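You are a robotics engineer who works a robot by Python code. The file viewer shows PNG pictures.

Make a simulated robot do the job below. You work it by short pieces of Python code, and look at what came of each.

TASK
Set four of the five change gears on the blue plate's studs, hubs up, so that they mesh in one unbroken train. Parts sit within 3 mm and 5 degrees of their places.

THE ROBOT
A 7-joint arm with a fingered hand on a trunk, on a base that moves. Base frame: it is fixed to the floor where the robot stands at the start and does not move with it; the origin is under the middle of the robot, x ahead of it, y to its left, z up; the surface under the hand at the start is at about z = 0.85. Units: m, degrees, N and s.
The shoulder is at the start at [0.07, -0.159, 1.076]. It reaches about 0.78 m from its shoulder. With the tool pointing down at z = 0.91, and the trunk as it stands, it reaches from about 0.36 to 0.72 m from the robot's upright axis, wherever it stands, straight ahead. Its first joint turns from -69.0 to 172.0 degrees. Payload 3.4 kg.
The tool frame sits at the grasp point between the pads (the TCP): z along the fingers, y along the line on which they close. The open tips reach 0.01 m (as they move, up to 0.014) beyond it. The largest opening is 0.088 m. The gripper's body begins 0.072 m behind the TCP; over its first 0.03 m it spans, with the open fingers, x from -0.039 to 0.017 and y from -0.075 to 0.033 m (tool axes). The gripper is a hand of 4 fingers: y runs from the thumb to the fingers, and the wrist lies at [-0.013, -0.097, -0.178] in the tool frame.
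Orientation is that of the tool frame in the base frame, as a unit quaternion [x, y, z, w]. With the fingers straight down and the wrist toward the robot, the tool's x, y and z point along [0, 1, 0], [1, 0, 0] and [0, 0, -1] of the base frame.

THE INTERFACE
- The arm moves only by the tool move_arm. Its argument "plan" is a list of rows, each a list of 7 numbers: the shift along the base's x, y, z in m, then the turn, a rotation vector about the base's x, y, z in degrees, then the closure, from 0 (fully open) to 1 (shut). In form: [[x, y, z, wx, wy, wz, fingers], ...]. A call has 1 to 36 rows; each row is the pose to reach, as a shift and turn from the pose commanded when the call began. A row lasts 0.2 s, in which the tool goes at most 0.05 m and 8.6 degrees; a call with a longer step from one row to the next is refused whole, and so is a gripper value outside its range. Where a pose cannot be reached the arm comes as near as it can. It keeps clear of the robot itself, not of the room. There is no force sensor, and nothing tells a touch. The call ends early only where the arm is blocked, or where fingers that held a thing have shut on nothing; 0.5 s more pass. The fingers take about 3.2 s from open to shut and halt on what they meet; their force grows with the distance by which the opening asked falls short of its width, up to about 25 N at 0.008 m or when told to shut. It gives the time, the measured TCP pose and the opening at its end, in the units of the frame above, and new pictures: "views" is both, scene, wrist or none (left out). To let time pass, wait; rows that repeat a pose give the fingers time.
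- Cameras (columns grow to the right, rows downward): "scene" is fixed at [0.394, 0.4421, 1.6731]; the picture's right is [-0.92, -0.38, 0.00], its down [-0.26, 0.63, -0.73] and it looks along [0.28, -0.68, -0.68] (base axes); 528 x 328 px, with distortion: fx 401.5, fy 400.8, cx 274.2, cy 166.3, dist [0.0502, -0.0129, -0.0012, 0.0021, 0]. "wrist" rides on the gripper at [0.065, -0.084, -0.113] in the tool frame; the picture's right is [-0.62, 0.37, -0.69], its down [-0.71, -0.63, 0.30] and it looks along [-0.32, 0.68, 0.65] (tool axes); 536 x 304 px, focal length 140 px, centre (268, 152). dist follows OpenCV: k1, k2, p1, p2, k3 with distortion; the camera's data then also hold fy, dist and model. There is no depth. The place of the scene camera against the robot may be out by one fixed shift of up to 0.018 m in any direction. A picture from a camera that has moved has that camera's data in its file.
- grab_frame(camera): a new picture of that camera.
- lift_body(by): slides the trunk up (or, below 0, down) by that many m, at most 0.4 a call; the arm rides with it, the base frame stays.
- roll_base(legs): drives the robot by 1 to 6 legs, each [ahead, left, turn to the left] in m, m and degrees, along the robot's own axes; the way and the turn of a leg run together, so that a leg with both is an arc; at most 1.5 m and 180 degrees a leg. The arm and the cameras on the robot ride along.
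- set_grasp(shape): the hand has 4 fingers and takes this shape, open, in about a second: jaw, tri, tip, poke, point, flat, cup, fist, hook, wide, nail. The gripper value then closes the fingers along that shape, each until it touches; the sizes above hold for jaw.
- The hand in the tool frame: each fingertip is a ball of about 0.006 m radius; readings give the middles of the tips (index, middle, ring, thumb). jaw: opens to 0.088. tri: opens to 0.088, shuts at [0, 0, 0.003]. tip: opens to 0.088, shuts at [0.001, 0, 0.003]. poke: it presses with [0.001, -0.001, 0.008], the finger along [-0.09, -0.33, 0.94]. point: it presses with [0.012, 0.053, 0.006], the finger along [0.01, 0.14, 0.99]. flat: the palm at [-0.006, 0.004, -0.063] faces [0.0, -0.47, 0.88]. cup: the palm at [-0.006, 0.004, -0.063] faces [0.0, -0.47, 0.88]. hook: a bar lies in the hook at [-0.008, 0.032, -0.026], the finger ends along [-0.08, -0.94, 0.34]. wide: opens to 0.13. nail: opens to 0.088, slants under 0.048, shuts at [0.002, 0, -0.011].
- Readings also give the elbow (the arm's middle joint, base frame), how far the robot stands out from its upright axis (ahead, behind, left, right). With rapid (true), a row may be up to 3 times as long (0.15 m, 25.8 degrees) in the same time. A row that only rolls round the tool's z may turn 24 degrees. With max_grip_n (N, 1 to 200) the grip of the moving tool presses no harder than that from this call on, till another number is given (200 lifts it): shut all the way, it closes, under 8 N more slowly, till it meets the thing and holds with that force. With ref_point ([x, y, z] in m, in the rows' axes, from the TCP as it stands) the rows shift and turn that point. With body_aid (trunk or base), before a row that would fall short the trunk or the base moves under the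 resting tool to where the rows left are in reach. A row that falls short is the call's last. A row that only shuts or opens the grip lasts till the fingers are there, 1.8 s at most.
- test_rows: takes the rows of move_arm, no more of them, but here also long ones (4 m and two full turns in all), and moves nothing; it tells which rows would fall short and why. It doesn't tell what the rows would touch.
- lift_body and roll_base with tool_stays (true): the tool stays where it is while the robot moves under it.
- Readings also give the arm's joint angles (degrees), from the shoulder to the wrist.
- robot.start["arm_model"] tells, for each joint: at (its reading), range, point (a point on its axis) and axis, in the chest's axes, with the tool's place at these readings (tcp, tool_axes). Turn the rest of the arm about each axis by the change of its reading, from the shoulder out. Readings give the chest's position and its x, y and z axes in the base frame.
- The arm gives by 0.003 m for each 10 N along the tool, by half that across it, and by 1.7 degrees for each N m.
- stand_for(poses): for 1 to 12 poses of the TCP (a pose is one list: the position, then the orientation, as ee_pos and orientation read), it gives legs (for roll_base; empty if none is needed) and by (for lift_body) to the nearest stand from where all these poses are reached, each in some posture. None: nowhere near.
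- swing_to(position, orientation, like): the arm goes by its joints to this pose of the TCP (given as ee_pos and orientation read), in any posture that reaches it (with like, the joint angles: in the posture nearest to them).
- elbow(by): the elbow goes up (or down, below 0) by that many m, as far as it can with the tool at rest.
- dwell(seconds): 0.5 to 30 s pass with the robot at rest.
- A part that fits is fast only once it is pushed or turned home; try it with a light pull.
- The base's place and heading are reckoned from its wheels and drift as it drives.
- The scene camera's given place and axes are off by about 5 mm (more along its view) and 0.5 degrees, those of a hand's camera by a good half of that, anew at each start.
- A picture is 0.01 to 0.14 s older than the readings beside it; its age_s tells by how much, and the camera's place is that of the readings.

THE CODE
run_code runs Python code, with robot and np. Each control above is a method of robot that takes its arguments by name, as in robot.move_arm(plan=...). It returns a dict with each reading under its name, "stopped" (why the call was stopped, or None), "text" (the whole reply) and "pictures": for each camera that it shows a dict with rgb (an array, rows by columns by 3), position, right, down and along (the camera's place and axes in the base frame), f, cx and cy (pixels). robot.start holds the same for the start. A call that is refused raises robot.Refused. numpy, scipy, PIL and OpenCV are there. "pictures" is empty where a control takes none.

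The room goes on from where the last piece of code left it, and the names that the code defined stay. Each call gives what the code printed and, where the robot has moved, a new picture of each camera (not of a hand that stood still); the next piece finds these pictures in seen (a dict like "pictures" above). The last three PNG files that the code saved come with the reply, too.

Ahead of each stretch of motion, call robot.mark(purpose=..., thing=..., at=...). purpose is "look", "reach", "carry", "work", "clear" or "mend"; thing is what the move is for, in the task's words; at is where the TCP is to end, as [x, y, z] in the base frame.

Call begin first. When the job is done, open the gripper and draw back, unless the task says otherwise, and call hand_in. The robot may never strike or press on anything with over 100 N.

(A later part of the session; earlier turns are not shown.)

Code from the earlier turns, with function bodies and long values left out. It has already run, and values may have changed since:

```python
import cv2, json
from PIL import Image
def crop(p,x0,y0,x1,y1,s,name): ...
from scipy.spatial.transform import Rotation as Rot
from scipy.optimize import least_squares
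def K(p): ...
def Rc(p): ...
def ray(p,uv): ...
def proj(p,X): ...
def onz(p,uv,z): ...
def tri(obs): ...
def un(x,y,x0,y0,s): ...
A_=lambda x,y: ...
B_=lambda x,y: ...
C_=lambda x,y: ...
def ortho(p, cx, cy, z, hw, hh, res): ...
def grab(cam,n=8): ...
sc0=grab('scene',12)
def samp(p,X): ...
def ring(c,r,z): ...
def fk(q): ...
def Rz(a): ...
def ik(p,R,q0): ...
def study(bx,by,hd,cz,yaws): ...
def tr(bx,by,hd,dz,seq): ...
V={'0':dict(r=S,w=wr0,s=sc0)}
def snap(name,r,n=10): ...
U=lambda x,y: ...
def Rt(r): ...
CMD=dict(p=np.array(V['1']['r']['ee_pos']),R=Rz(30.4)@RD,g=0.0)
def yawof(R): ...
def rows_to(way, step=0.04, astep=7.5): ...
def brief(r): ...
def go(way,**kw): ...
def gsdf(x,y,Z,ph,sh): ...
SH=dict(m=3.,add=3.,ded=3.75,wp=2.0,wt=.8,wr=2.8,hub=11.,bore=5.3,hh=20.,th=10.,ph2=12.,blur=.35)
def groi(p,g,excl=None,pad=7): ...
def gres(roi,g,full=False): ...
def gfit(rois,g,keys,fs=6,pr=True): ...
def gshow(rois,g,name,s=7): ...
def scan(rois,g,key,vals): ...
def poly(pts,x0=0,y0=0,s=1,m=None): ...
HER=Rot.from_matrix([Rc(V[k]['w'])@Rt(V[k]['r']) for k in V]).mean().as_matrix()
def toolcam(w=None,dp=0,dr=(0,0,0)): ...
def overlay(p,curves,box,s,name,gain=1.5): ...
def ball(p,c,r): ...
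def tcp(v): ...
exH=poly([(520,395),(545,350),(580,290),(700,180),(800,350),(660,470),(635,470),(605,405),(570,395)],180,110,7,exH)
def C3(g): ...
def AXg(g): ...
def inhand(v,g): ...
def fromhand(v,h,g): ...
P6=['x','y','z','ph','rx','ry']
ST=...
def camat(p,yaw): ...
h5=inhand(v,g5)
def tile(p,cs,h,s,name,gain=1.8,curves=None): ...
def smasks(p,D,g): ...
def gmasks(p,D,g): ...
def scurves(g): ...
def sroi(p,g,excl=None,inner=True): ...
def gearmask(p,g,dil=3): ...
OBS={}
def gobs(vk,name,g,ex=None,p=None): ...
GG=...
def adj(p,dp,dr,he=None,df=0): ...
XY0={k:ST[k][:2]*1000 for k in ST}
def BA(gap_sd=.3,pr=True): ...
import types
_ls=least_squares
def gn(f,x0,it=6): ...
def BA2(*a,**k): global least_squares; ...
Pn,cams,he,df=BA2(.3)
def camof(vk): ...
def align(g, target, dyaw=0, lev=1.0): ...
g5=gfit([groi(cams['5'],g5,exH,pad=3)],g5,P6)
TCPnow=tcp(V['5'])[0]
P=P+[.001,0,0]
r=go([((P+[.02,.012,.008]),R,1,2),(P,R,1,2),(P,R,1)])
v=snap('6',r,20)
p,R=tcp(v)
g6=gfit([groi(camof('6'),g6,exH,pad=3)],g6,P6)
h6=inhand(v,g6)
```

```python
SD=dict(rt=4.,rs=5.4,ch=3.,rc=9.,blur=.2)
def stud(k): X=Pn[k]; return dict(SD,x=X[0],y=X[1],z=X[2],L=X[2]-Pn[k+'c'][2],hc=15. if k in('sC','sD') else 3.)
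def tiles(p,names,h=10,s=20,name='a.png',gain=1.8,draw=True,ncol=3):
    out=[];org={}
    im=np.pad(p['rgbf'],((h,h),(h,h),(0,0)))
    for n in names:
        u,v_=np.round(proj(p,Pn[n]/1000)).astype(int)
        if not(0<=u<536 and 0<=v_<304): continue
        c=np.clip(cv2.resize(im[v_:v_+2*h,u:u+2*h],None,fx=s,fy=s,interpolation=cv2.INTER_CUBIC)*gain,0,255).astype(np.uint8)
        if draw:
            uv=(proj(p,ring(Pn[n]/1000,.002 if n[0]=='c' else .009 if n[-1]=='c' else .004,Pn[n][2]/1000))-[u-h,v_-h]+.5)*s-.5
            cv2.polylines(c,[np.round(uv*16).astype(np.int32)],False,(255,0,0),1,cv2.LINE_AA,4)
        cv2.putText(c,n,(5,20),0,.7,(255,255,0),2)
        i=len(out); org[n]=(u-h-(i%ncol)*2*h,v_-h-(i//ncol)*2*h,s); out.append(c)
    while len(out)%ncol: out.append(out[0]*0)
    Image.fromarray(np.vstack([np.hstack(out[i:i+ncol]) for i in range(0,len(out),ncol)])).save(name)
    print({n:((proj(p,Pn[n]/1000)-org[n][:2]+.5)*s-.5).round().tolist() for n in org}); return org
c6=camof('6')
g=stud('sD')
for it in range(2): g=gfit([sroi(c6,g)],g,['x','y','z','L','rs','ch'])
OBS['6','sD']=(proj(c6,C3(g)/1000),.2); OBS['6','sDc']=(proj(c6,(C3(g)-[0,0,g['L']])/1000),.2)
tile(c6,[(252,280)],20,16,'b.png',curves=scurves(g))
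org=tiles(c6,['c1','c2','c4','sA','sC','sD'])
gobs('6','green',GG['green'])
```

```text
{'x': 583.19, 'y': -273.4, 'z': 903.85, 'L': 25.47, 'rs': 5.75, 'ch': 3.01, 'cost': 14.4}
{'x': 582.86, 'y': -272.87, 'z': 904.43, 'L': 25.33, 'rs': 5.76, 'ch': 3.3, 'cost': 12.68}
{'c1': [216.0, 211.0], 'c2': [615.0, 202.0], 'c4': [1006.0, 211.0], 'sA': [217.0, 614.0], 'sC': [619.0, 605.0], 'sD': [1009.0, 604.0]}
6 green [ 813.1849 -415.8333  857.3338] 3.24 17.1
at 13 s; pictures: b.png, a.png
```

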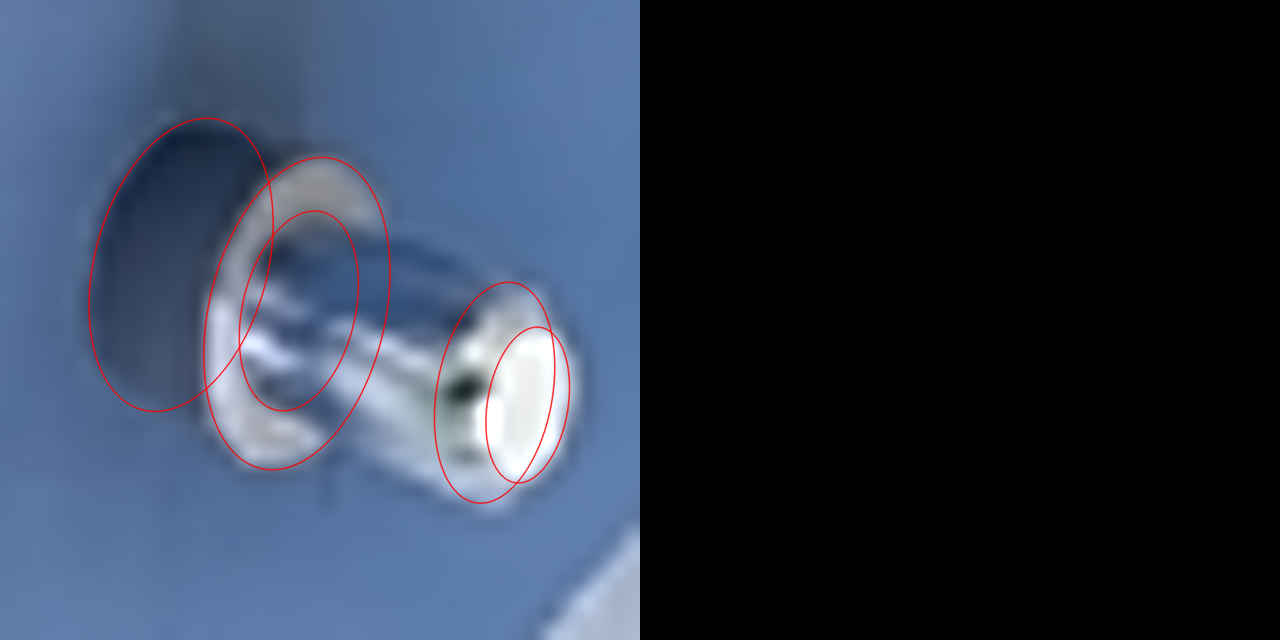

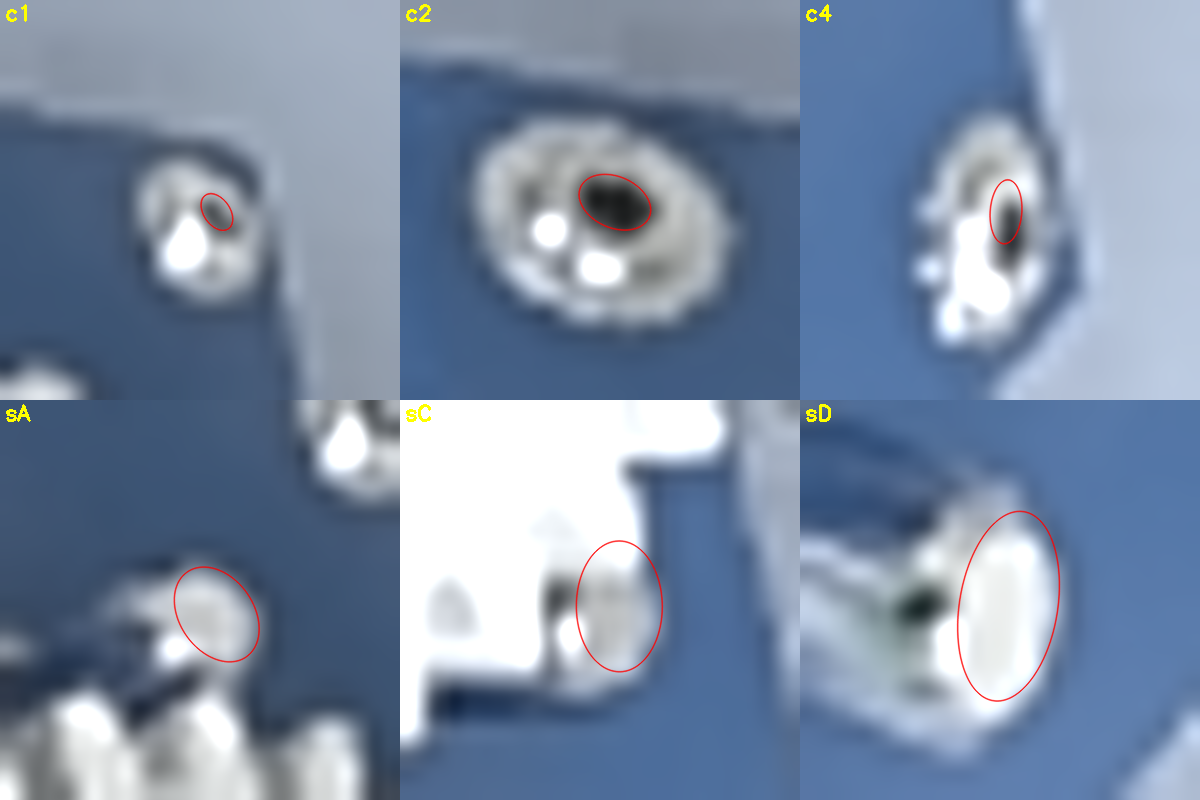

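```python
def addobs(vk,org,d):
    for n,(x,y,sd) in d.items(): OBS[vk,n]=(un(x,y,*org[n]),sd)
addobs('6',org,{'c1':(217,215,.2),'c2':(616,203,.15),'c4':(1009,228,.35),'sA':(211,617,.25),'sC':(617,617,.35)})
OBS.pop(('6','green'))
Pn,cams,he,df=BA2(.3)
g6=gfit([groi(cams['6'],g6,exH,pad=3)],g6,P6); g6b=gfit([groi(cams['6'],g6,exH,pad=3)],g6,P6+['th','wp','wt','wr','bore','dph'])
for g in(g6,g6b): print('bore bottom - stud top',C3(g)-36*AXg(g)-Pn['sB'])
gshow([groi(cams['6'],g6,exH,pad=3)],g6b,'a.png')
```

```text
cost 14.9 he [-0.377   0.5779  0.0121  0.0373 -0.0626 -0.016 ] gap 0.16 df -0.35
{'sA': [654.46, -104.6, 889.28], 'sB': [611.97, -159.17, 901.28], 'sC': [623.7, -218.17, 901.28], 'sD': [584.85, -275.38, 901.28], 'c1': [711.17, -82.78, 862.18], 'c2': [585.39, -47.78, 862.18], 'c3': [515.22, -293.03, 862.18], 'c4': [641.06, -328.03, 862.18], 'white': [850.24, -15.85, 858.21], 'orange': [967.37, -222.94, 858.21], 'brass': [1033.78, 12.12, 858.21], 'black': [470.8, -458.24, 858.21], 'green': [817.32, -418.52, 858.21], 'sAc': [654.46, -104.6, 863.3], 'sBc': [611.97, -159.17, 863.3], 'sCc': [623.7, -218.17, 875.3], 'sDc': [584.85, -275.38, 875.3]}
{}
{'0': [-2.06, -2.12, -0.06, -0.0, -0.03, -0.04], '1': [-0.31, -0.33, 0.03, -0.06, 0.04, -0.06], '2': [0.15, -0.42, 0.14, -0.05, -0.03, 0.01], '3': [-0.18, 0.31, -0.11, 0.03, 0.02, -0.03], '4': [0.04, 0.21, -0.28, 0.04, 0.02, 0.02], '5': [0.21, 0.23, 0.35, 0.0, -0.04, 0.0], '6': [0.2, 0.1, -0.08, 0.01, -0.01, 0.05], 's': [-0.96, -1.65, -1.67, -0.03, 0.82, -0.19]}
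{'x': 609.95, 'y': -160.61, 'z': 943.28, 'ph': -1.19, 'rx': 0.03, 'ry': 0.28, 'cost': 27.85}
{'x': 610.11, 'y': -160.64, 'z': 943.07, 'ph': -1.21, 'rx': -0.0, 'ry': 0.22, 'th': 9.7, 'wp': 2.25, 'wt': 1.01, 'wr': 2.88, 'bore': 6.01, 'dph': 24.34, 'cost': 27.28}
bore bottom - stud top [-2.199  -1.429   6.0027]
bore bottom - stud top [-1.9989 -1.4759  5.7884]
at 13 s; pictures: a.png
```

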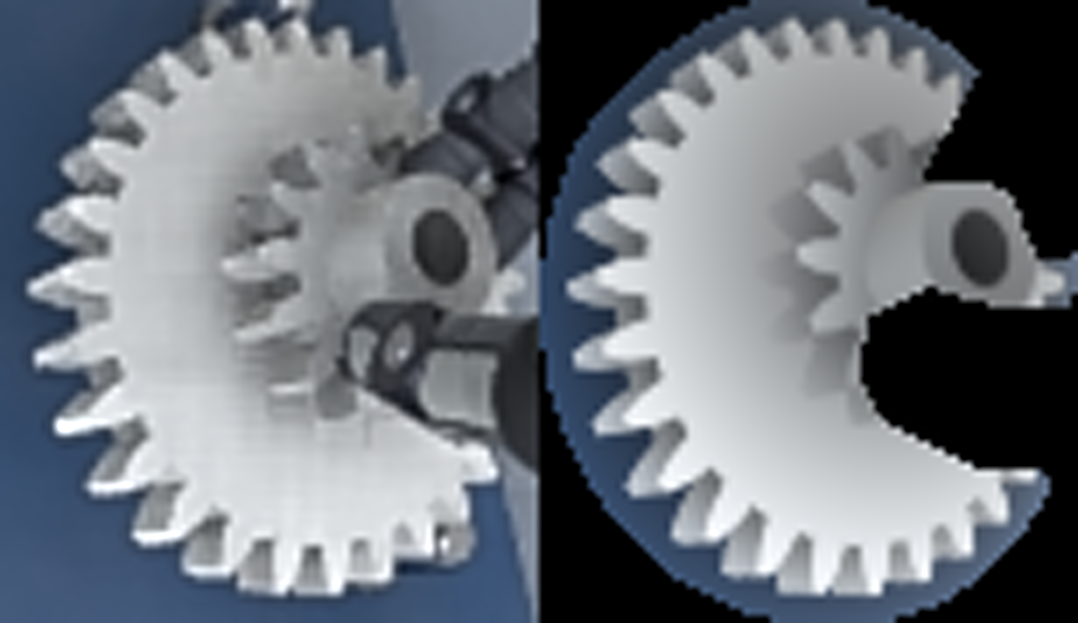

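```python
SH.update(th=9.8,wp=2.25,wt=.95,wr=2.88,bore=6.0); g6.update(SH); SD.update(rs=5.75,ch=3.2)
P=CMD['p']+[.0020,.0015,0]; R=Rot.from_rotvec(np.radians([0,-.2,0])).as_matrix()@CMD['R']
r=go([(P+[0,0,-.002],R,1),(P+[0,0,-.004],R,1),(P+[0,0,-.012],R,1,3)])
v=snap('7',r,16); p,R=tcp(v); print(p,yawof(R),R[:,2])
g7=fromhand(v,h6,g6); g7=gfit([groi(camof('7'),g7,exH,pad=3)],g7,P6); h7=inhand(v,g7)
print('bore bottom - stud top',C3(g7)-36*AXg(g7)-Pn['sB'])
crop(v['w'],120,90,340,304,5,'b.png'); org=tiles(camof('7'),['c1','c2','c4','sA','sC','sD'])
```

```text
stopped None t 14.6 ee [0.608, -0.1603, 0.9316] cmd [ 0.6099 -0.1592  0.9297] yaw 25.17 z-axis [ 0.0342  0.0091 -0.9994] w 0.0153
 tips [[0.0072, 0.0129, 0.0038], [-0.0081, 0.0109, 0.0027], [-0.021, -0.0028, -0.0551], [-0.0003, -0.0166, 0.0018]] 
 q [151.1, 22.8, -101.4, 128.7, -104.4, 77.5, 31.3] elbow [0.5769, 0.0052, 1.2941] chest [0.2702, 0.1643, 1.075]
[ 0.6084 -0.1588  0.9318] 25.268251967438843 [ 0.0329  0.0098 -0.9994]
{'x': 610.22, 'y': -157.66, 'z': 933.0, 'ph': -1.84, 'rx': 0.24, 'ry': -0.99, 'cost': 26.44}
in tool {'c': array([ 0.1918,  2.1822, -1.1078]), 'a': array([-0.0016,  0.0165, -0.9999]), 'ph': np.float64(-27.10473731702449)}
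bore bottom - stud top [-1.1301  1.6519 -4.2746]
{'c1': [206.0, 208.0], 'c2': [610.0, 218.0], 'c4': [1003.0, 209.0], 'sA': [201.0, 611.0], 'sC': [601.0, 601.0], 'sD': [1014.0, 604.0]}
at 15 s; pictures: scene, wrist, b.png, a.png
```

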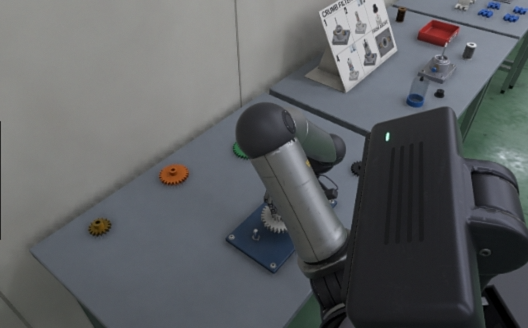

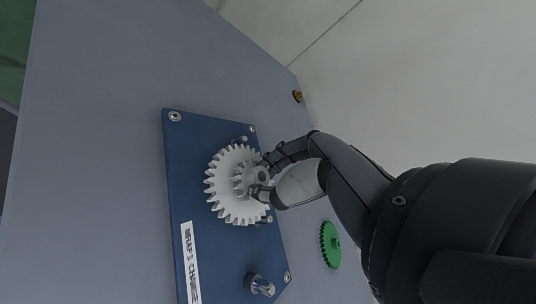

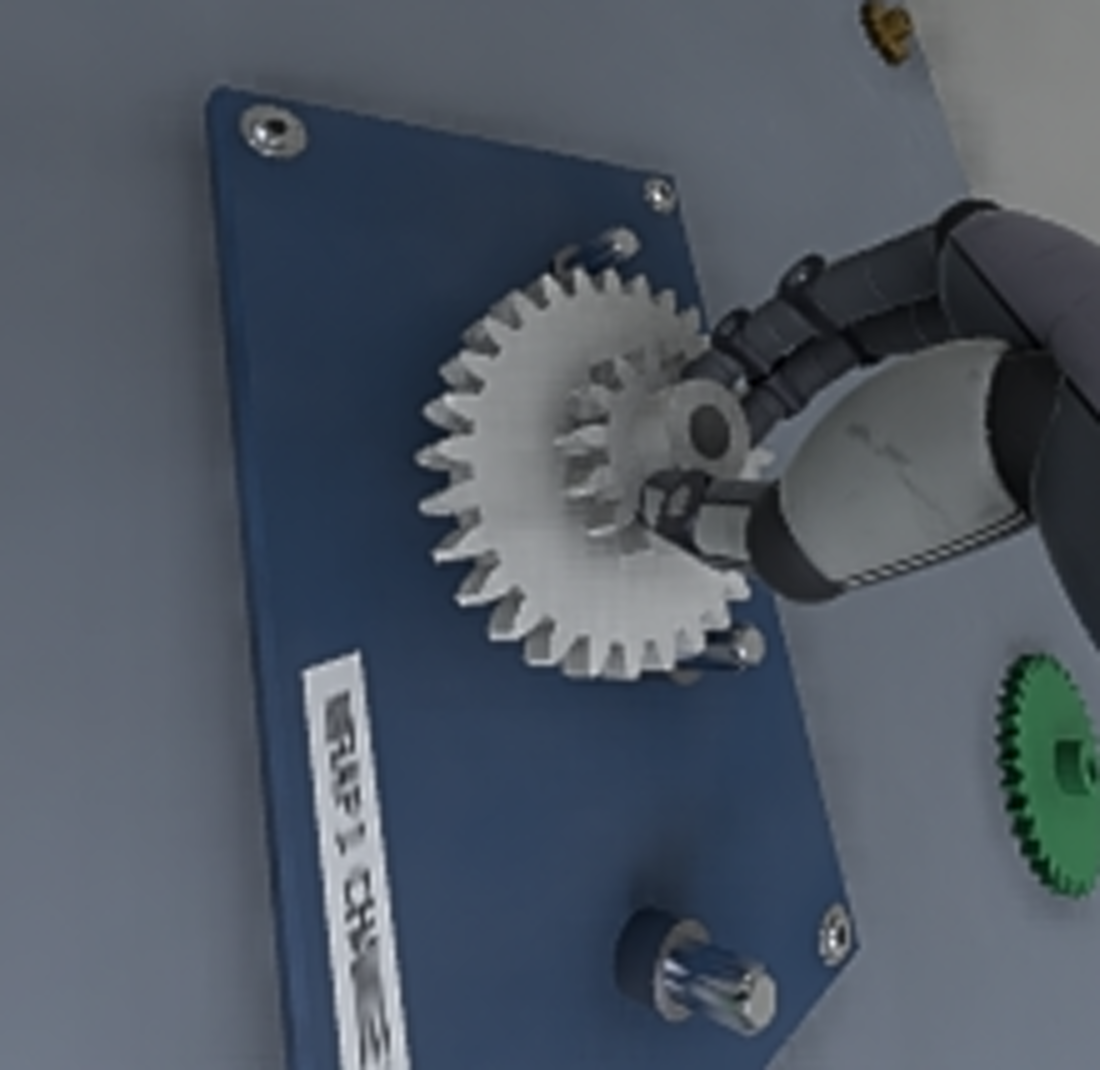

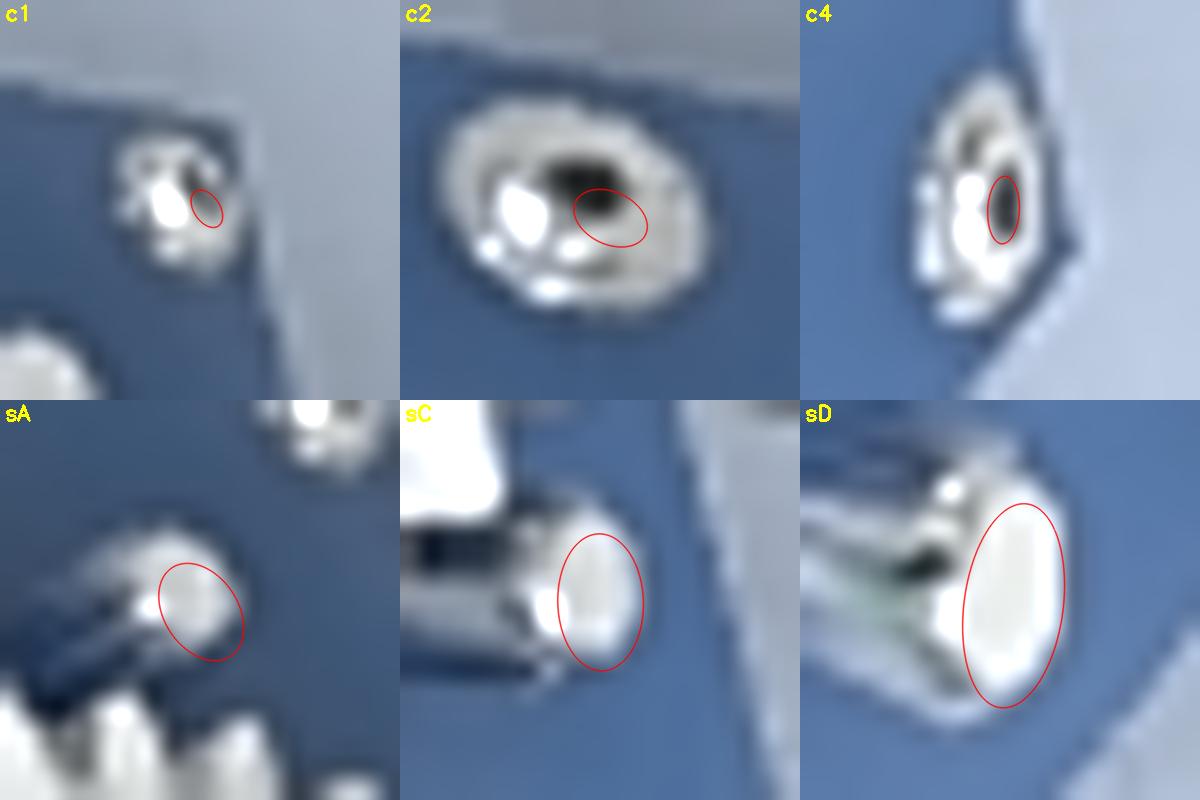

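```python
addobs('7',org,{'c1':(196,185,.25),'c2':(588,186,.2),'c4':(1006,203,.3),'sA':(190,588,.25),'sC':(597,581,.25)})
def studobs(vk,k,ex=None,sd=.2):
    c=camof(vk); g=stud(k)
    for it in range(2): g=gfit([sroi(c,g,ex)],g,['x','y','L'],pr=False)
    print(k,C3(g)-Pn[k],round(g['L'],2),round(g['cost'],1))
    OBS[vk,k]=(proj(c,C3(g)/1000),sd); OBS[vk,k+'c']=(proj(c,(C3(g)-[0,0,g['L']])/1000),sd); return g
studobs('7','sD')
def pnp(vk):
    c0=camof(vk); ob={n:o for (a,n),o in OBS.items() if a==vk}
    def f(d):
        c=adj(c0,d[:3],d[3:]); return np.concatenate([(proj(c,Pn[n]/1000)-uv)/sd for n,(uv,sd) in ob.items()]+[d[:3]/.7,d[3:]/.1])
    s=gn(f,np.zeros(6)); c=adj(c0,s.x[:3],s.x[3:]); print('pnp',s.x,{n:(proj(c,Pn[n]/1000)-uv).round(2).tolist() for n,(uv,sd) in ob.items()}); return c
c7=pnp('7')
g7=gfit([groi(c7,g7,exH,pad=3)],g7,P6); print('bore bottom - stud top',C3(g7)-36*AXg(g7)-Pn['sB'],'hub top',C3(g7)-Pn['sB'])
```

```text
sD [0.3113 0.5778 0.    ] 26.5 15.1
pnp [ 0.595  -1.5259 -0.9803  0.0095 -0.0229 -0.1109] {'c1': [0.15, 0.14], 'c2': [0.07, 0.07], 'c4': [-0.21, -0.38], 'sA': [0.11, -0.04], 'sC': [-0.06, 0.01], 'sD': [-0.12, 0.02], 'sDc': [0.07, 0.1]}
{'x': 610.82, 'y': -159.38, 'z': 932.05, 'ph': -1.94, 'rx': 0.25, 'ry': -1.02, 'cost': 26.06}
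bore bottom - stud top [-0.5125 -0.0571 -5.2205] hub top [-1.1537 -0.2162 30.7734]
at 15 s; pictures: none, as the robot has not moved
```

```python
P=CMD['p']+[.0008,.0002,0]; R=CMD['R']
r=go([(P+[0,0,-.002],R,1),(P+[0,0,-.028],R,1,5),(P+[0,0,-.0325],R,1,2)])
v=snap('8',r,16); p,R=tcp(v); print(p,yawof(R),R[:,2])
g8=fromhand(v,h7,g7); g8=gfit([groi(camof('8'),g8,exH,pad=3)],g8,P6); h8=inhand(v,g8)
print('bore bottom - collar',C3(g8)-36*AXg(g8)-Pn['sBc'])
crop(v['w'],140,60,360,304,5,'b.png')
```

```text
stopped None t 16.5 ee [0.6106, -0.1588, 0.8983] cmd [ 0.6107 -0.159   0.8972] yaw 25.17 z-axis [ 0.0342  0.0091 -0.9994] w 0.0148
 tips [[0.0072, 0.0129, 0.0038], [-0.0068, 0.0113, 0.003], [-0.021, -0.0028, -0.0551], [-0.0018, -0.0162, 0.0013]] 
 q [151.4, 27.7, -97.9, 129.2, -100.5, 74.0, 26.4] elbow [0.5853, -0.0144, 1.2822] chest [0.27, 0.1642, 1.075]
[ 0.6088 -0.1596  0.8996] 25.126044291447435 [ 0.0353  0.0087 -0.9993]
{'x': 610.76, 'y': -158.77, 'z': 900.76, 'ph': 0.97, 'rx': 0.17, 'ry': -0.08, 'cost': 25.16}
in tool {'c': array([-0.0699,  2.2121, -1.095 ]), 'a': array([-0.0091,  0.0331, -0.9994]), 'ph': np.float64(-24.15115476814793)}
bore bottom - collar [-1.1614  0.5053  1.4646]
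at 17 s; pictures: scene, wrist, b.png
```

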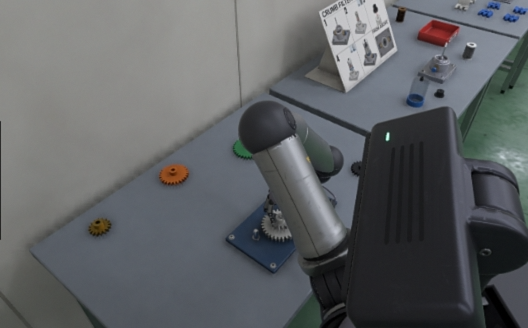

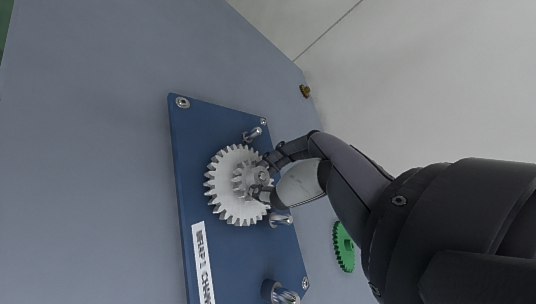

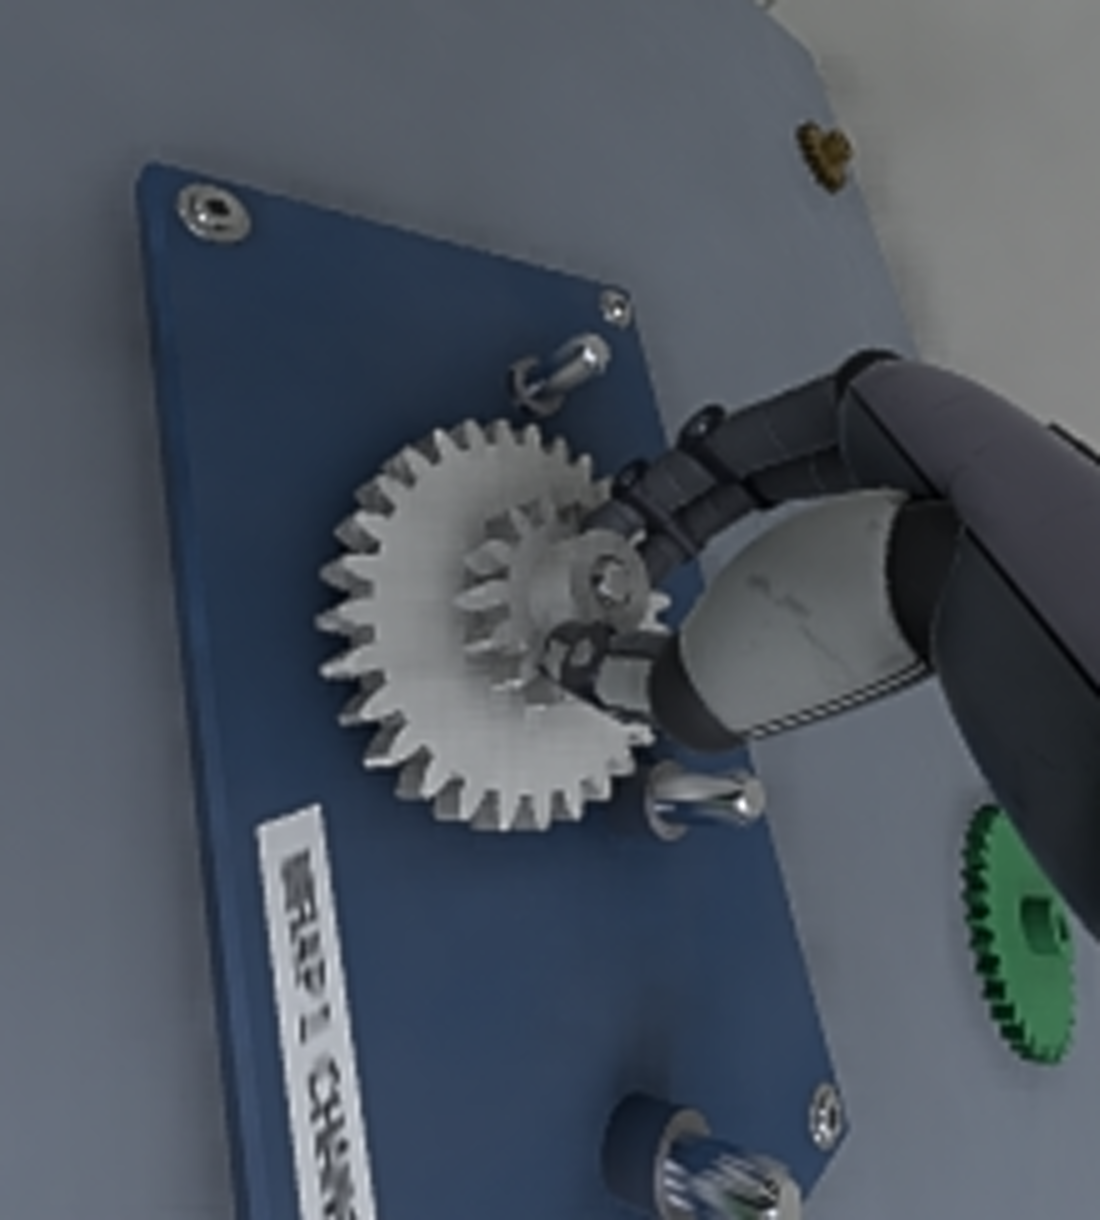

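```python
P=CMD['p'].copy(); R=CMD['R']
robot.mark(purpose='clear',thing='white compound change gear',at=[0.615,-0.156,0.94])
r=go([(P,R,.45),(P+[0,0,.018],R,.42),(P+[.006,.004,.042],25,.4)])
v=snap('9',r,12)
g9=gfit([groi(camof('9'),g8,poly([(525,500),(560,465),(620,455),(720,430),(720,610),(600,600),(528,570)],130,100,5),pad=3)],dict(g8,z=899.3),P6)
print('bore bottom - collar',C3(g9)-36*AXg(g9)-Pn['sBc'])
crop(v['w'],140,60,360,304,5,'b.png')
if abs(g9['z']-899.5)<3:
    robot.mark(purpose='reach',thing='brass change gear',at=[1.034,0.012,0.870])
    r=go([((.70,-.11,.965),22,.4,3),((.97,-.012,.945),12,.4,7),((1.032,.012,.915),10,.4,3)])
    v=snap('10',r,16); crop(v['w'],180,110,340,250,7,'a.png')
```

```text
stopped None t 18.5 ee [0.6146, -0.1561, 0.9426] cmd [ 0.6167 -0.155   0.9392] yaw 25.16 z-axis [ 0.0034 -0.0021 -1.    ] w 0.0527
 tips [[0.0075, 0.0326, 0.0042], [-0.0064, 0.0317, 0.0028], [-0.0212, -0.0057, -0.0478], [0.0, -0.0337, 0.0015]] 
 q [148.6, 19.6, -100.8, 128.4, -105.1, 78.2, 35.1] elbow [0.5821, 0.0276, 1.2939] chest [0.2699, 0.1644, 1.075]
{'x': 611.08, 'y': -159.13, 'z': 900.46, 'ph': 2.37, 'rx': 0.11, 'ry': -0.07, 'cost': 21.59}
bore bottom - collar [-0.8469  0.1001  1.1595]
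stopped None t 21.9 ee [1.0321, 0.0115, 0.9148] cmd [1.032 0.012 0.915] yaw 10.23 z-axis [-0.0028 -0.0003 -1.    ] w 0.0527
 tips [[0.0075, 0.0326, 0.0042], [-0.0064, 0.0317, 0.0028], [-0.0212, -0.0057, -0.0478], [0.0, -0.0337, 0.0015]] 
 q [107.0, 14.2, -65.6, 54.6, -90.4, 52.6, 125.1] elbow [0.6775, 0.1105, 1.1395] chest [0.2714, 0.1657, 1.0757]
at 22 s; pictures: scene, wrist, b.png, a.png
```

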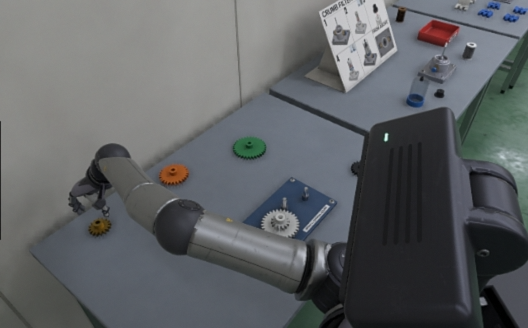

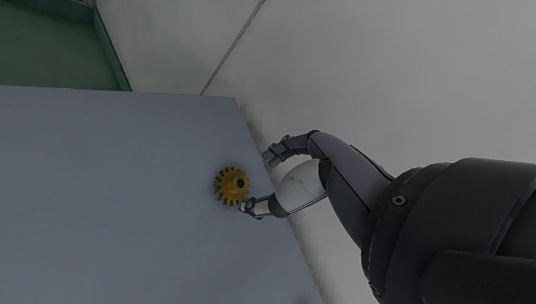

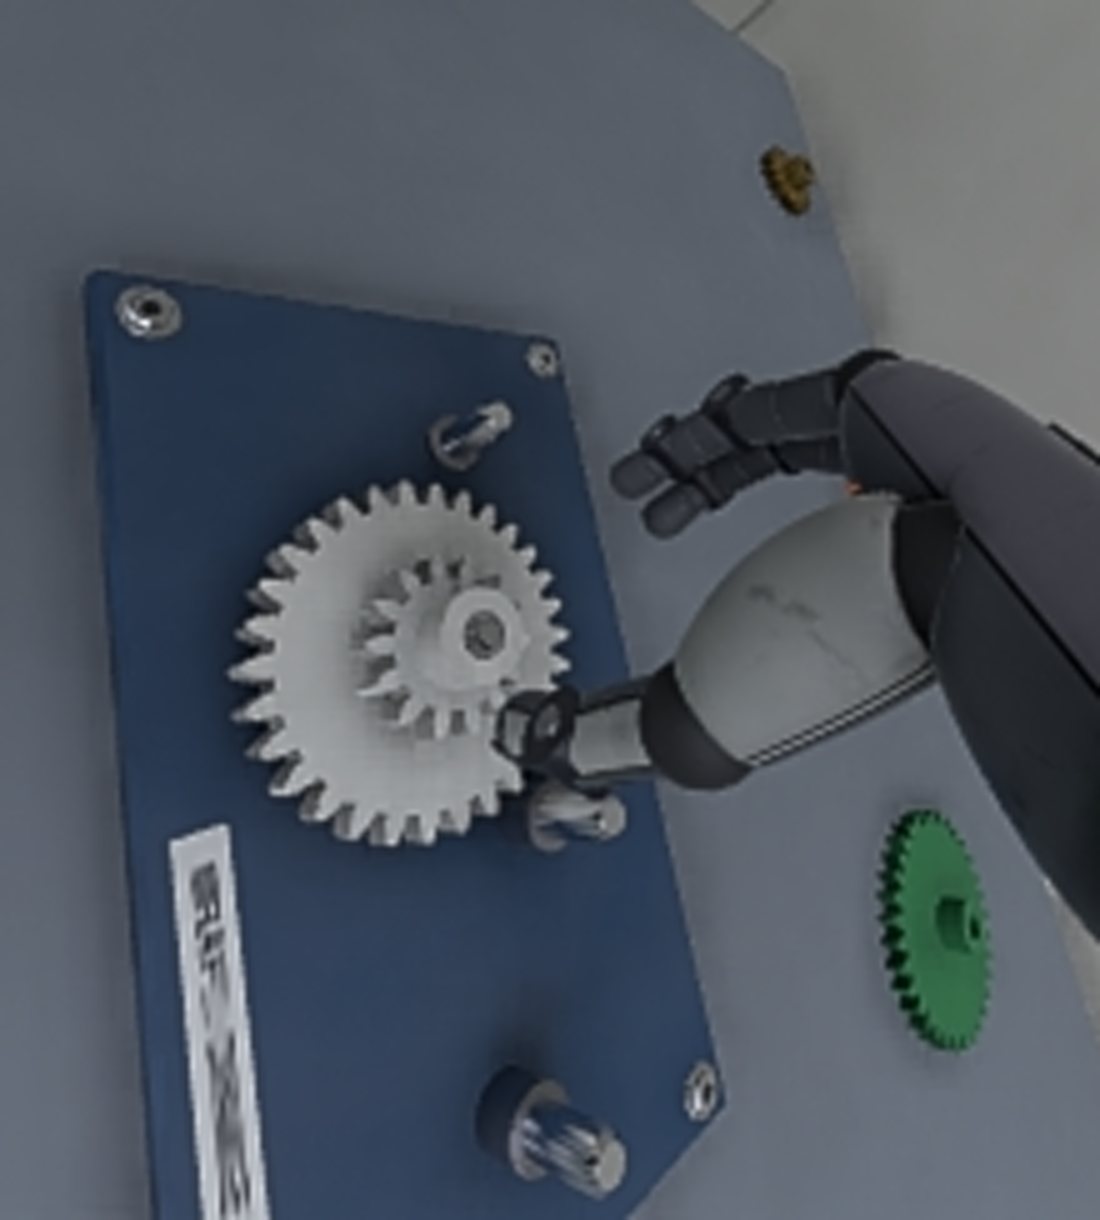

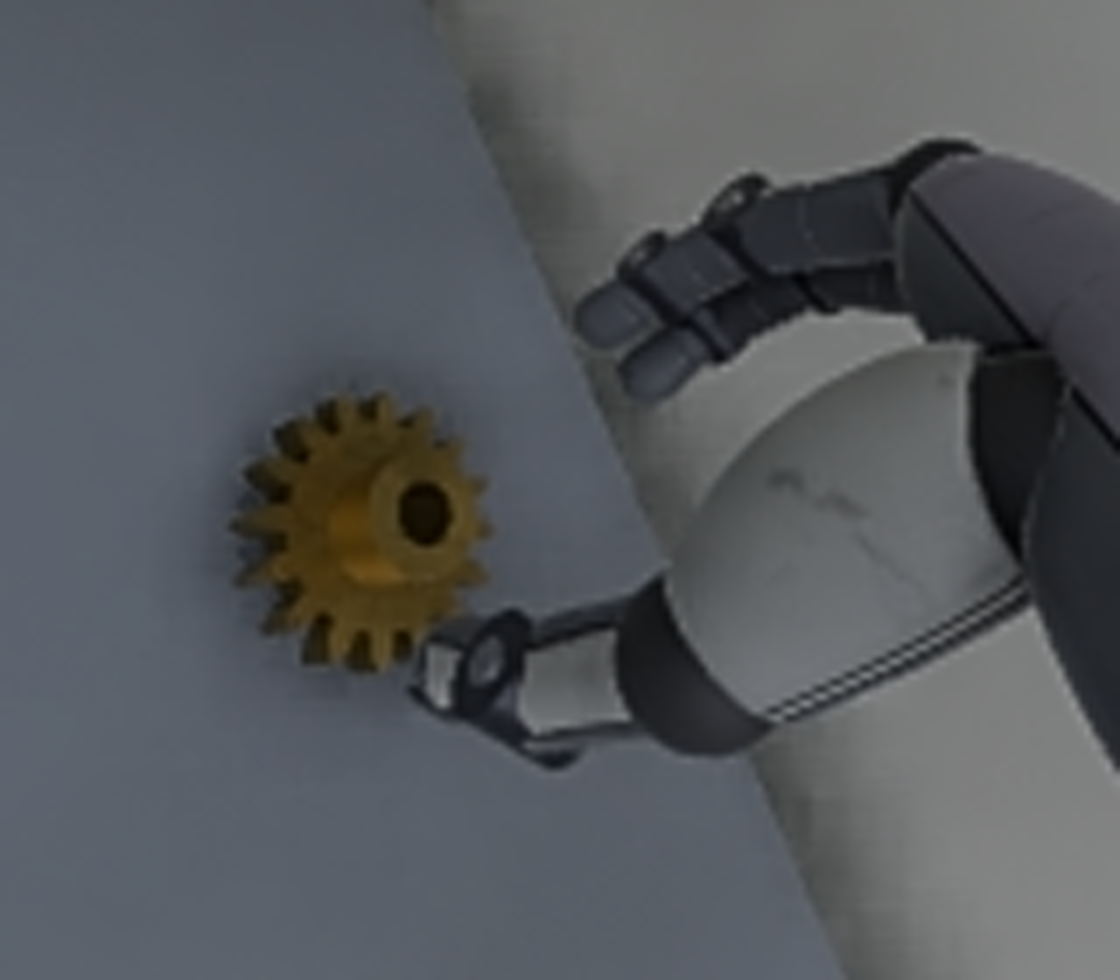

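```python
exT=poly([(395,690),(410,625),(480,595),(540,600),(610,585),(660,550),(700,450),(900,450),(900,800),(620,755),(550,780),(440,735)],180,110,7)
c=camof('10'); gb=dict(SH,x=1033.8,y=12.1,z=872,ph=1.,Z=16)
ro=[groi(c,gb,exT)]
gb=gfit(ro,gb,['x','y','ph']); gb2=gfit(ro,gb,['x','y','z','ph']); gfit(ro,gb,['x','y','z','ph','hh','th','hub','bore','wp','wt','wr'])
gshow(ro,gb2,'b.png',10); print(tcp(V['10'])[0])
for k in('sA','sD'): studobs('9',k)
OBS['9','gB']=(proj(camof('9'),(C3(g9)-26*AXg(g9))/1000),.15)
org=tiles(camof('9'),['c1','c2','c4','sA','sB','sC'])
```

```text
{'x': 1035.12, 'y': 10.51, 'ph': 1.17, 'cost': 8.33}
{'x': 1036.18, 'y': 9.97, 'z': 870.03, 'ph': 1.2, 'cost': 8.01}
{'x': 1035.83, 'y': 10.17, 'z': 870.8, 'ph': 1.26, 'hh': 14.24, 'th': 10.02, 'hub': 11.9, 'bore': 5.96, 'wp': 2.15, 'wt': 0.51, 'wr': 2.72, 'cost': 7.77}
[1.032  0.0114 0.9148]
sA [-0.0888  0.0336  0.    ] 26.45 18.2
sD [ 0.2303 -1.3597  0.    ] 26.38 15.6
{'c1': [206.0, 211.0], 'c2': [612.0, 213.0], 'c4': [1014.0, 212.0], 'sA': [202.0, 601.0], 'sB': [618.0, 611.0], 'sC': [1012.0, 602.0]}
at 22 s; pictures: b.png, a.png
```

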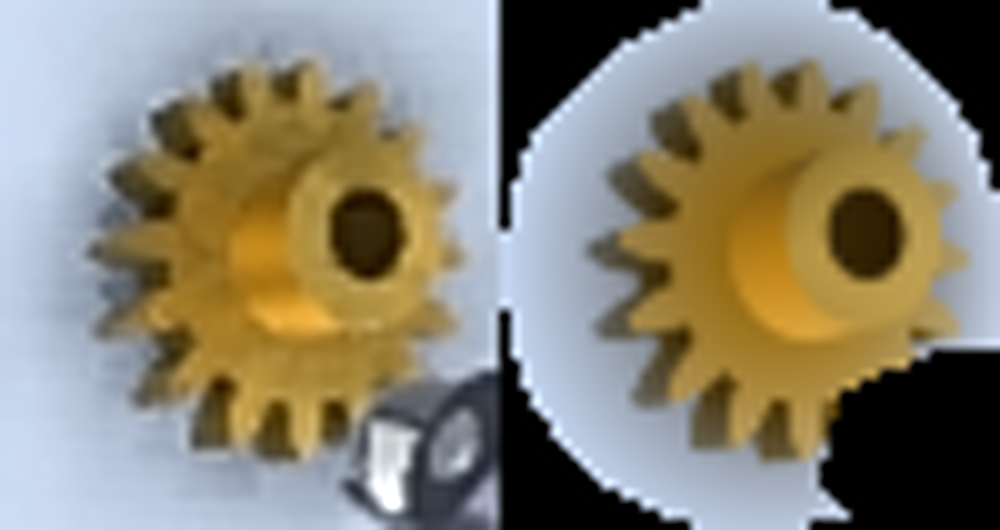

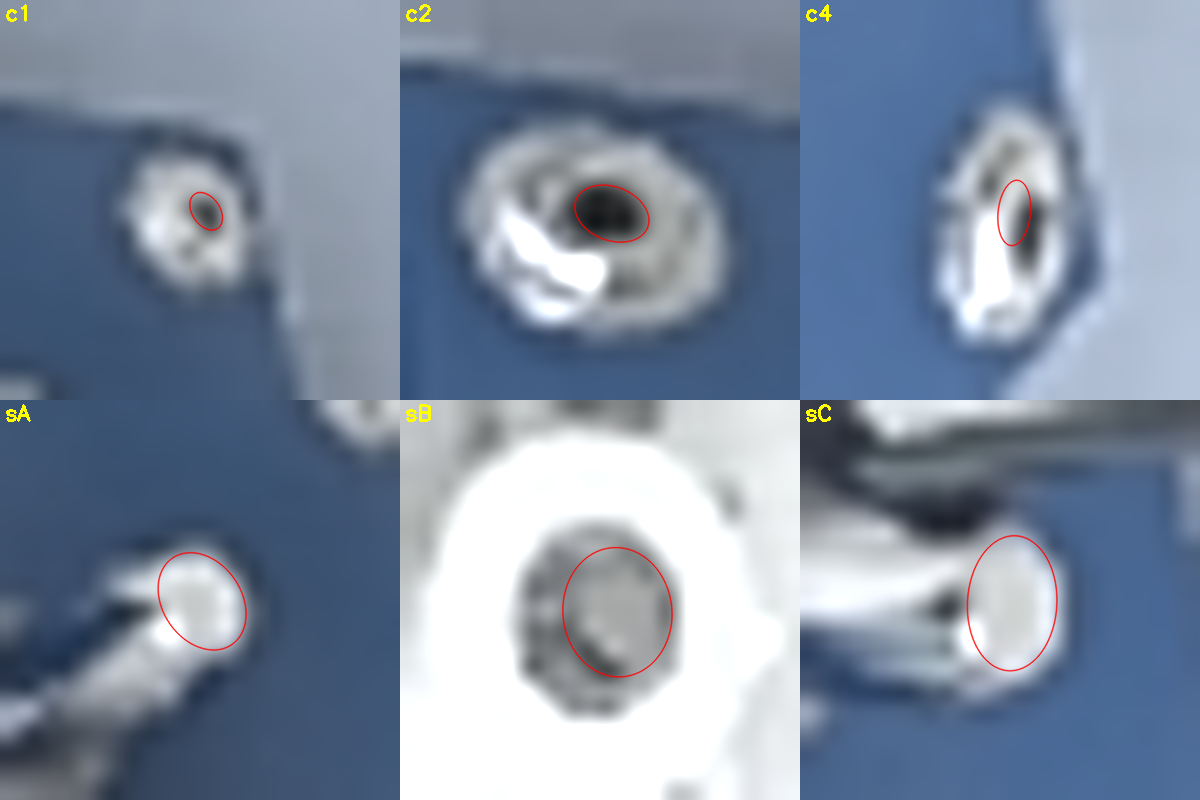

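```python
addobs('9',org,{'c1':(207,214,.2),'c2':(609,214,.15),'c4':(1025,236,.3),'sB':(619,611,.3),'sC':(1016,610,.25)})
OBS['10','brass']=(proj(camof('10'),(C3(gb2)-[0,0,14])/1000),.12)
r=go([((1.0337,.0102,.884),10,.42,2),((1.0337,.0102,.8688),10,.45,2)])
v=snap('11',r,12); crop(v['w'],180,110,340,250,7,'a.png')
c=camof('11'); g=gfit([groi(c,gb,cv2.dilate(exT,np.ones((5,5),np.uint8)))],dict(gb,wt=.6,wp=2.17,wr=2.75),['x','y','z','ph']); h=inhand(v,g); gb=g
```

```text
stopped None t 23.2 ee [1.0351, 0.0106, 0.8712] cmd [1.0337 0.0102 0.8688] yaw 10.23 z-axis [-0.0015  0.0013 -1.    ] w 0.0484
 tips [[0.0066, 0.0301, 0.0045], [-0.007, 0.03, 0.0036], [-0.0212, -0.0057, -0.0478], [-0.0001, -0.0314, 0.0027]] 
 q [102.5, 15.8, -62.3, 53.2, -87.3, 49.1, 122.4] elbow [0.6833, 0.1064, 1.1206] chest [0.2715, 0.1657, 1.0757]
{'x': 1035.38, 'y': 11.04, 'z': 871.3, 'ph': 1.23, 'cost': 14.98}
in tool {'c': array([0.3921, 1.2099, 0.1733]), 'a': array([ 0.0019, -0.0015, -1.    ]), 'ph': np.float64(-9.03704050210622)}
at 23 s; pictures: scene, wrist, a.png
```

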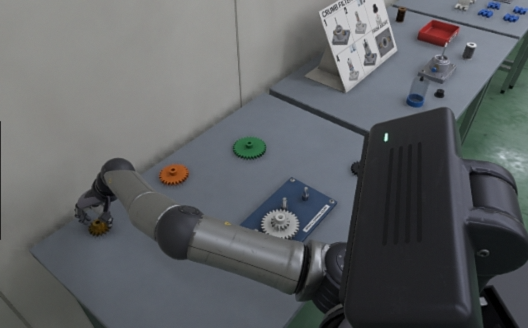

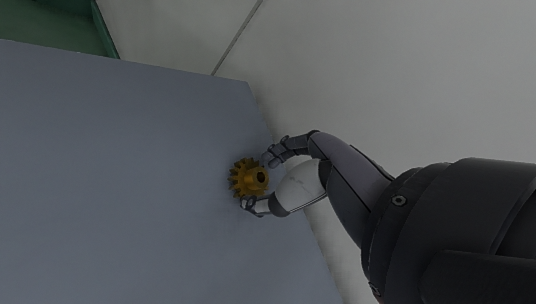

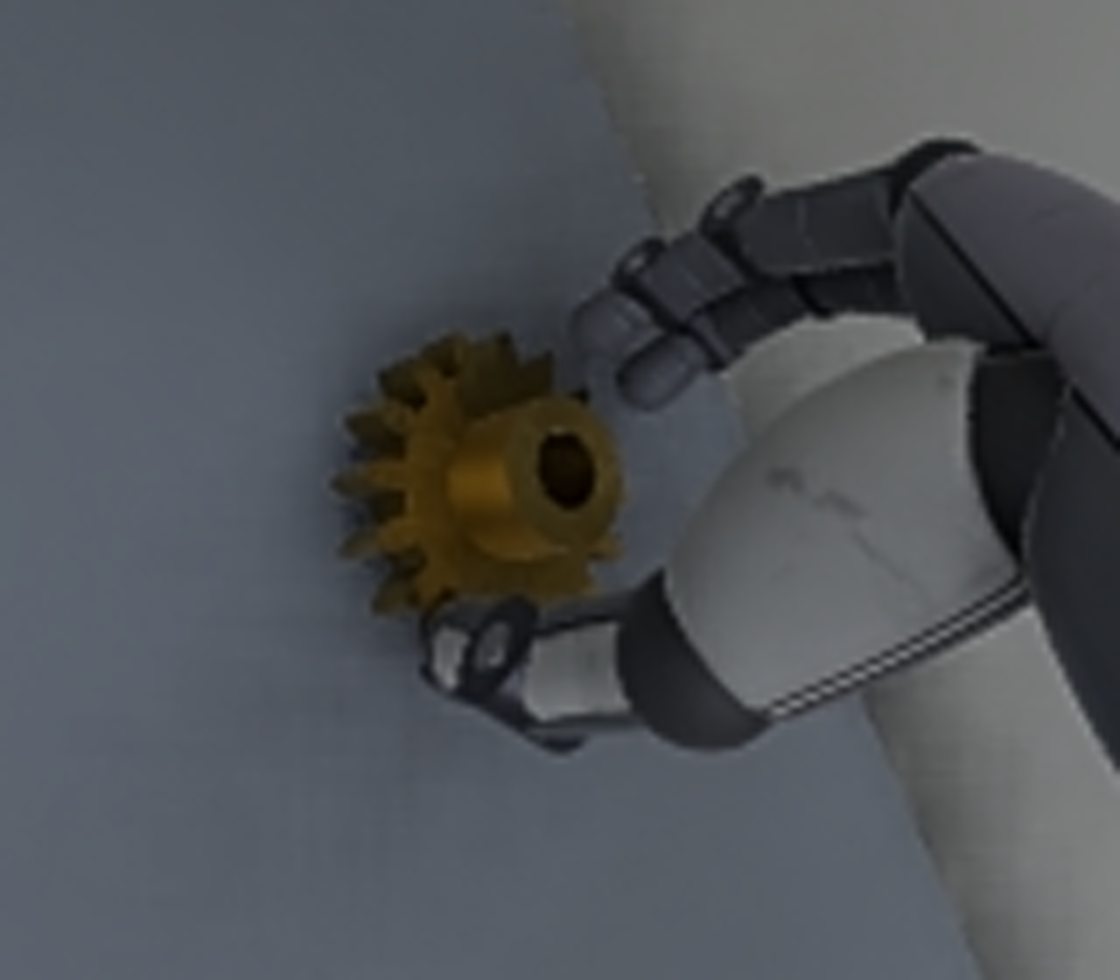

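```python
P=CMD['p']+[-.0006,.0003,-.0022]
r=go([(P,10,0.55),(P,10,1.0),(P,10,1.0)],max_grip_n=13)
v=snap('12',r,12); crop(v['w'],180,110,340,250,7,'a.png')
gb=gfit([groi(camof('12'),gb,exH)],dict(gb,rx=0,ry=0),P6); hb=inhand(v,gb)
Pn,cams,he,df=BA2(.3)
def meshph(cF,ZF,phF,cM,ZM):
    # phase of moving gear (centre cM) that meshes with fixed gear
    a=np.degrees(np.arctan2(cM[1]-cF[1],cM[0]-cF[0])); u=((phF-a)/(360/ZF))%1   # tooth of F lies u pitches ccw of the line
    return (a+180+(0.5-u)*360/ZM)%(360/ZM)
g9=gfit([groi(cams['9'],g9,exT,pad=3)],g9,P6+['dph'])
need=meshph(Pn['sB'],30,g9['ph'],Pn['sA'],16); print(need,[(need-hb['ph'])%22.5+22.5*i for i in range(3)])
```

```text
stopped None t 24.7 ee [1.0339, 0.0114, 0.8692] cmd [1.0331 0.0105 0.8666] yaw 10.30 z-axis [-0.0015  0.0013 -1.    ] w 0.0319
 tips [[0.007, 0.0213, 0.003], [-0.0072, 0.0195, 0.0028], [-0.0212, -0.0062, -0.0495], [0.0004, -0.0209, 0.0021]] 
 q [102.4, 15.6, -62.0, 53.5, -87.0, 48.8, 122.0] elbow [0.6831, 0.1104, 1.1184] chest [0.2712, 0.1658, 1.0757]
{'x': 1033.58, 'y': 9.87, 'z': 870.58, 'ph': 1.8, 'rx': 1.34, 'ry': 0.18, 'cost': 11.58}
in tool {'c': array([-1.1415, -0.028 , -1.3527]), 'a': array([-0.0226, -0.0003, -0.9997]), 'ph': np.float64(-8.556575023144095)}
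cost 25.7 he [-0.9116 -0.998   0.0182  0.1334 -0.1254 -0.1566] gap 0.20 df -0.37
{'sA': [653.07, -105.57, 889.59], 'sB': [610.41, -160.04, 901.59], 'sC': [621.96, -219.12, 901.59], 'sD': [583.17, -276.43, 901.59], 'c1': [709.91, -83.95, 862.48], 'c2': [584.21, -48.61, 862.48], 'c3': [513.28, -293.67, 862.48], 'c4': [639.05, -329.62, 862.48], 'white': [849.2, -17.45, 858.41], 'orange': [965.65, -224.86, 858.41], 'brass': [1032.96, 9.93, 858.41], 'black': [468.41, -458.73, 858.41], 'green': [815.04, -420.01, 858.41], 'sAc': [653.07, -105.57, 863.39], 'sBc': [610.41, -160.04, 863.39], 'sCc': [621.96, -219.12, 875.39], 'sDc': [583.17, -276.43, 875.39]}
{}
{'0': [-2.5, -1.65, -0.0, -0.01, -0.0, -0.03], '1': [-0.31, -0.37, 0.1, -0.06, 0.03, -0.06], '10': [-0.17, 0.17, -0.14, 0.02, 0.02, 0.0], '2': [0.21, -0.51, 0.22, -0.06, -0.04, 0.01], '3': [-0.11, 0.23, -0.0, 0.02, 0.01, -0.03], '4': [0.07, 0.17, -0.16, 0.03, 0.01, 0.02], '5': [0.08, 0.43, 0.56, 0.01, -0.03, -0.0], '6': [-0.04, 0.43, 0.3, 0.0, -0.0, 0.08], '7': [0.32, -0.99, -0.51, -0.03, -0.01, -0.09], '9': [0.09, 0.26, -0.36, 0.1, -0.01, 0.04], 's': [-0.82, -1.97, -0.68, -0.01, 0.83, -0.36]}
{'x': 610.0, 'y': -159.96, 'z': 900.08, 'ph': 2.21, 'rx': 0.28, 'ry': -0.05, 'dph': 24.02, 'cost': 22.19}
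21.42266554261505 [np.float64(7.479240565759145), np.float64(29.979240565759145), np.float64(52.47924056575914)]
at 25 s; pictures: scene, wrist, a.png
```

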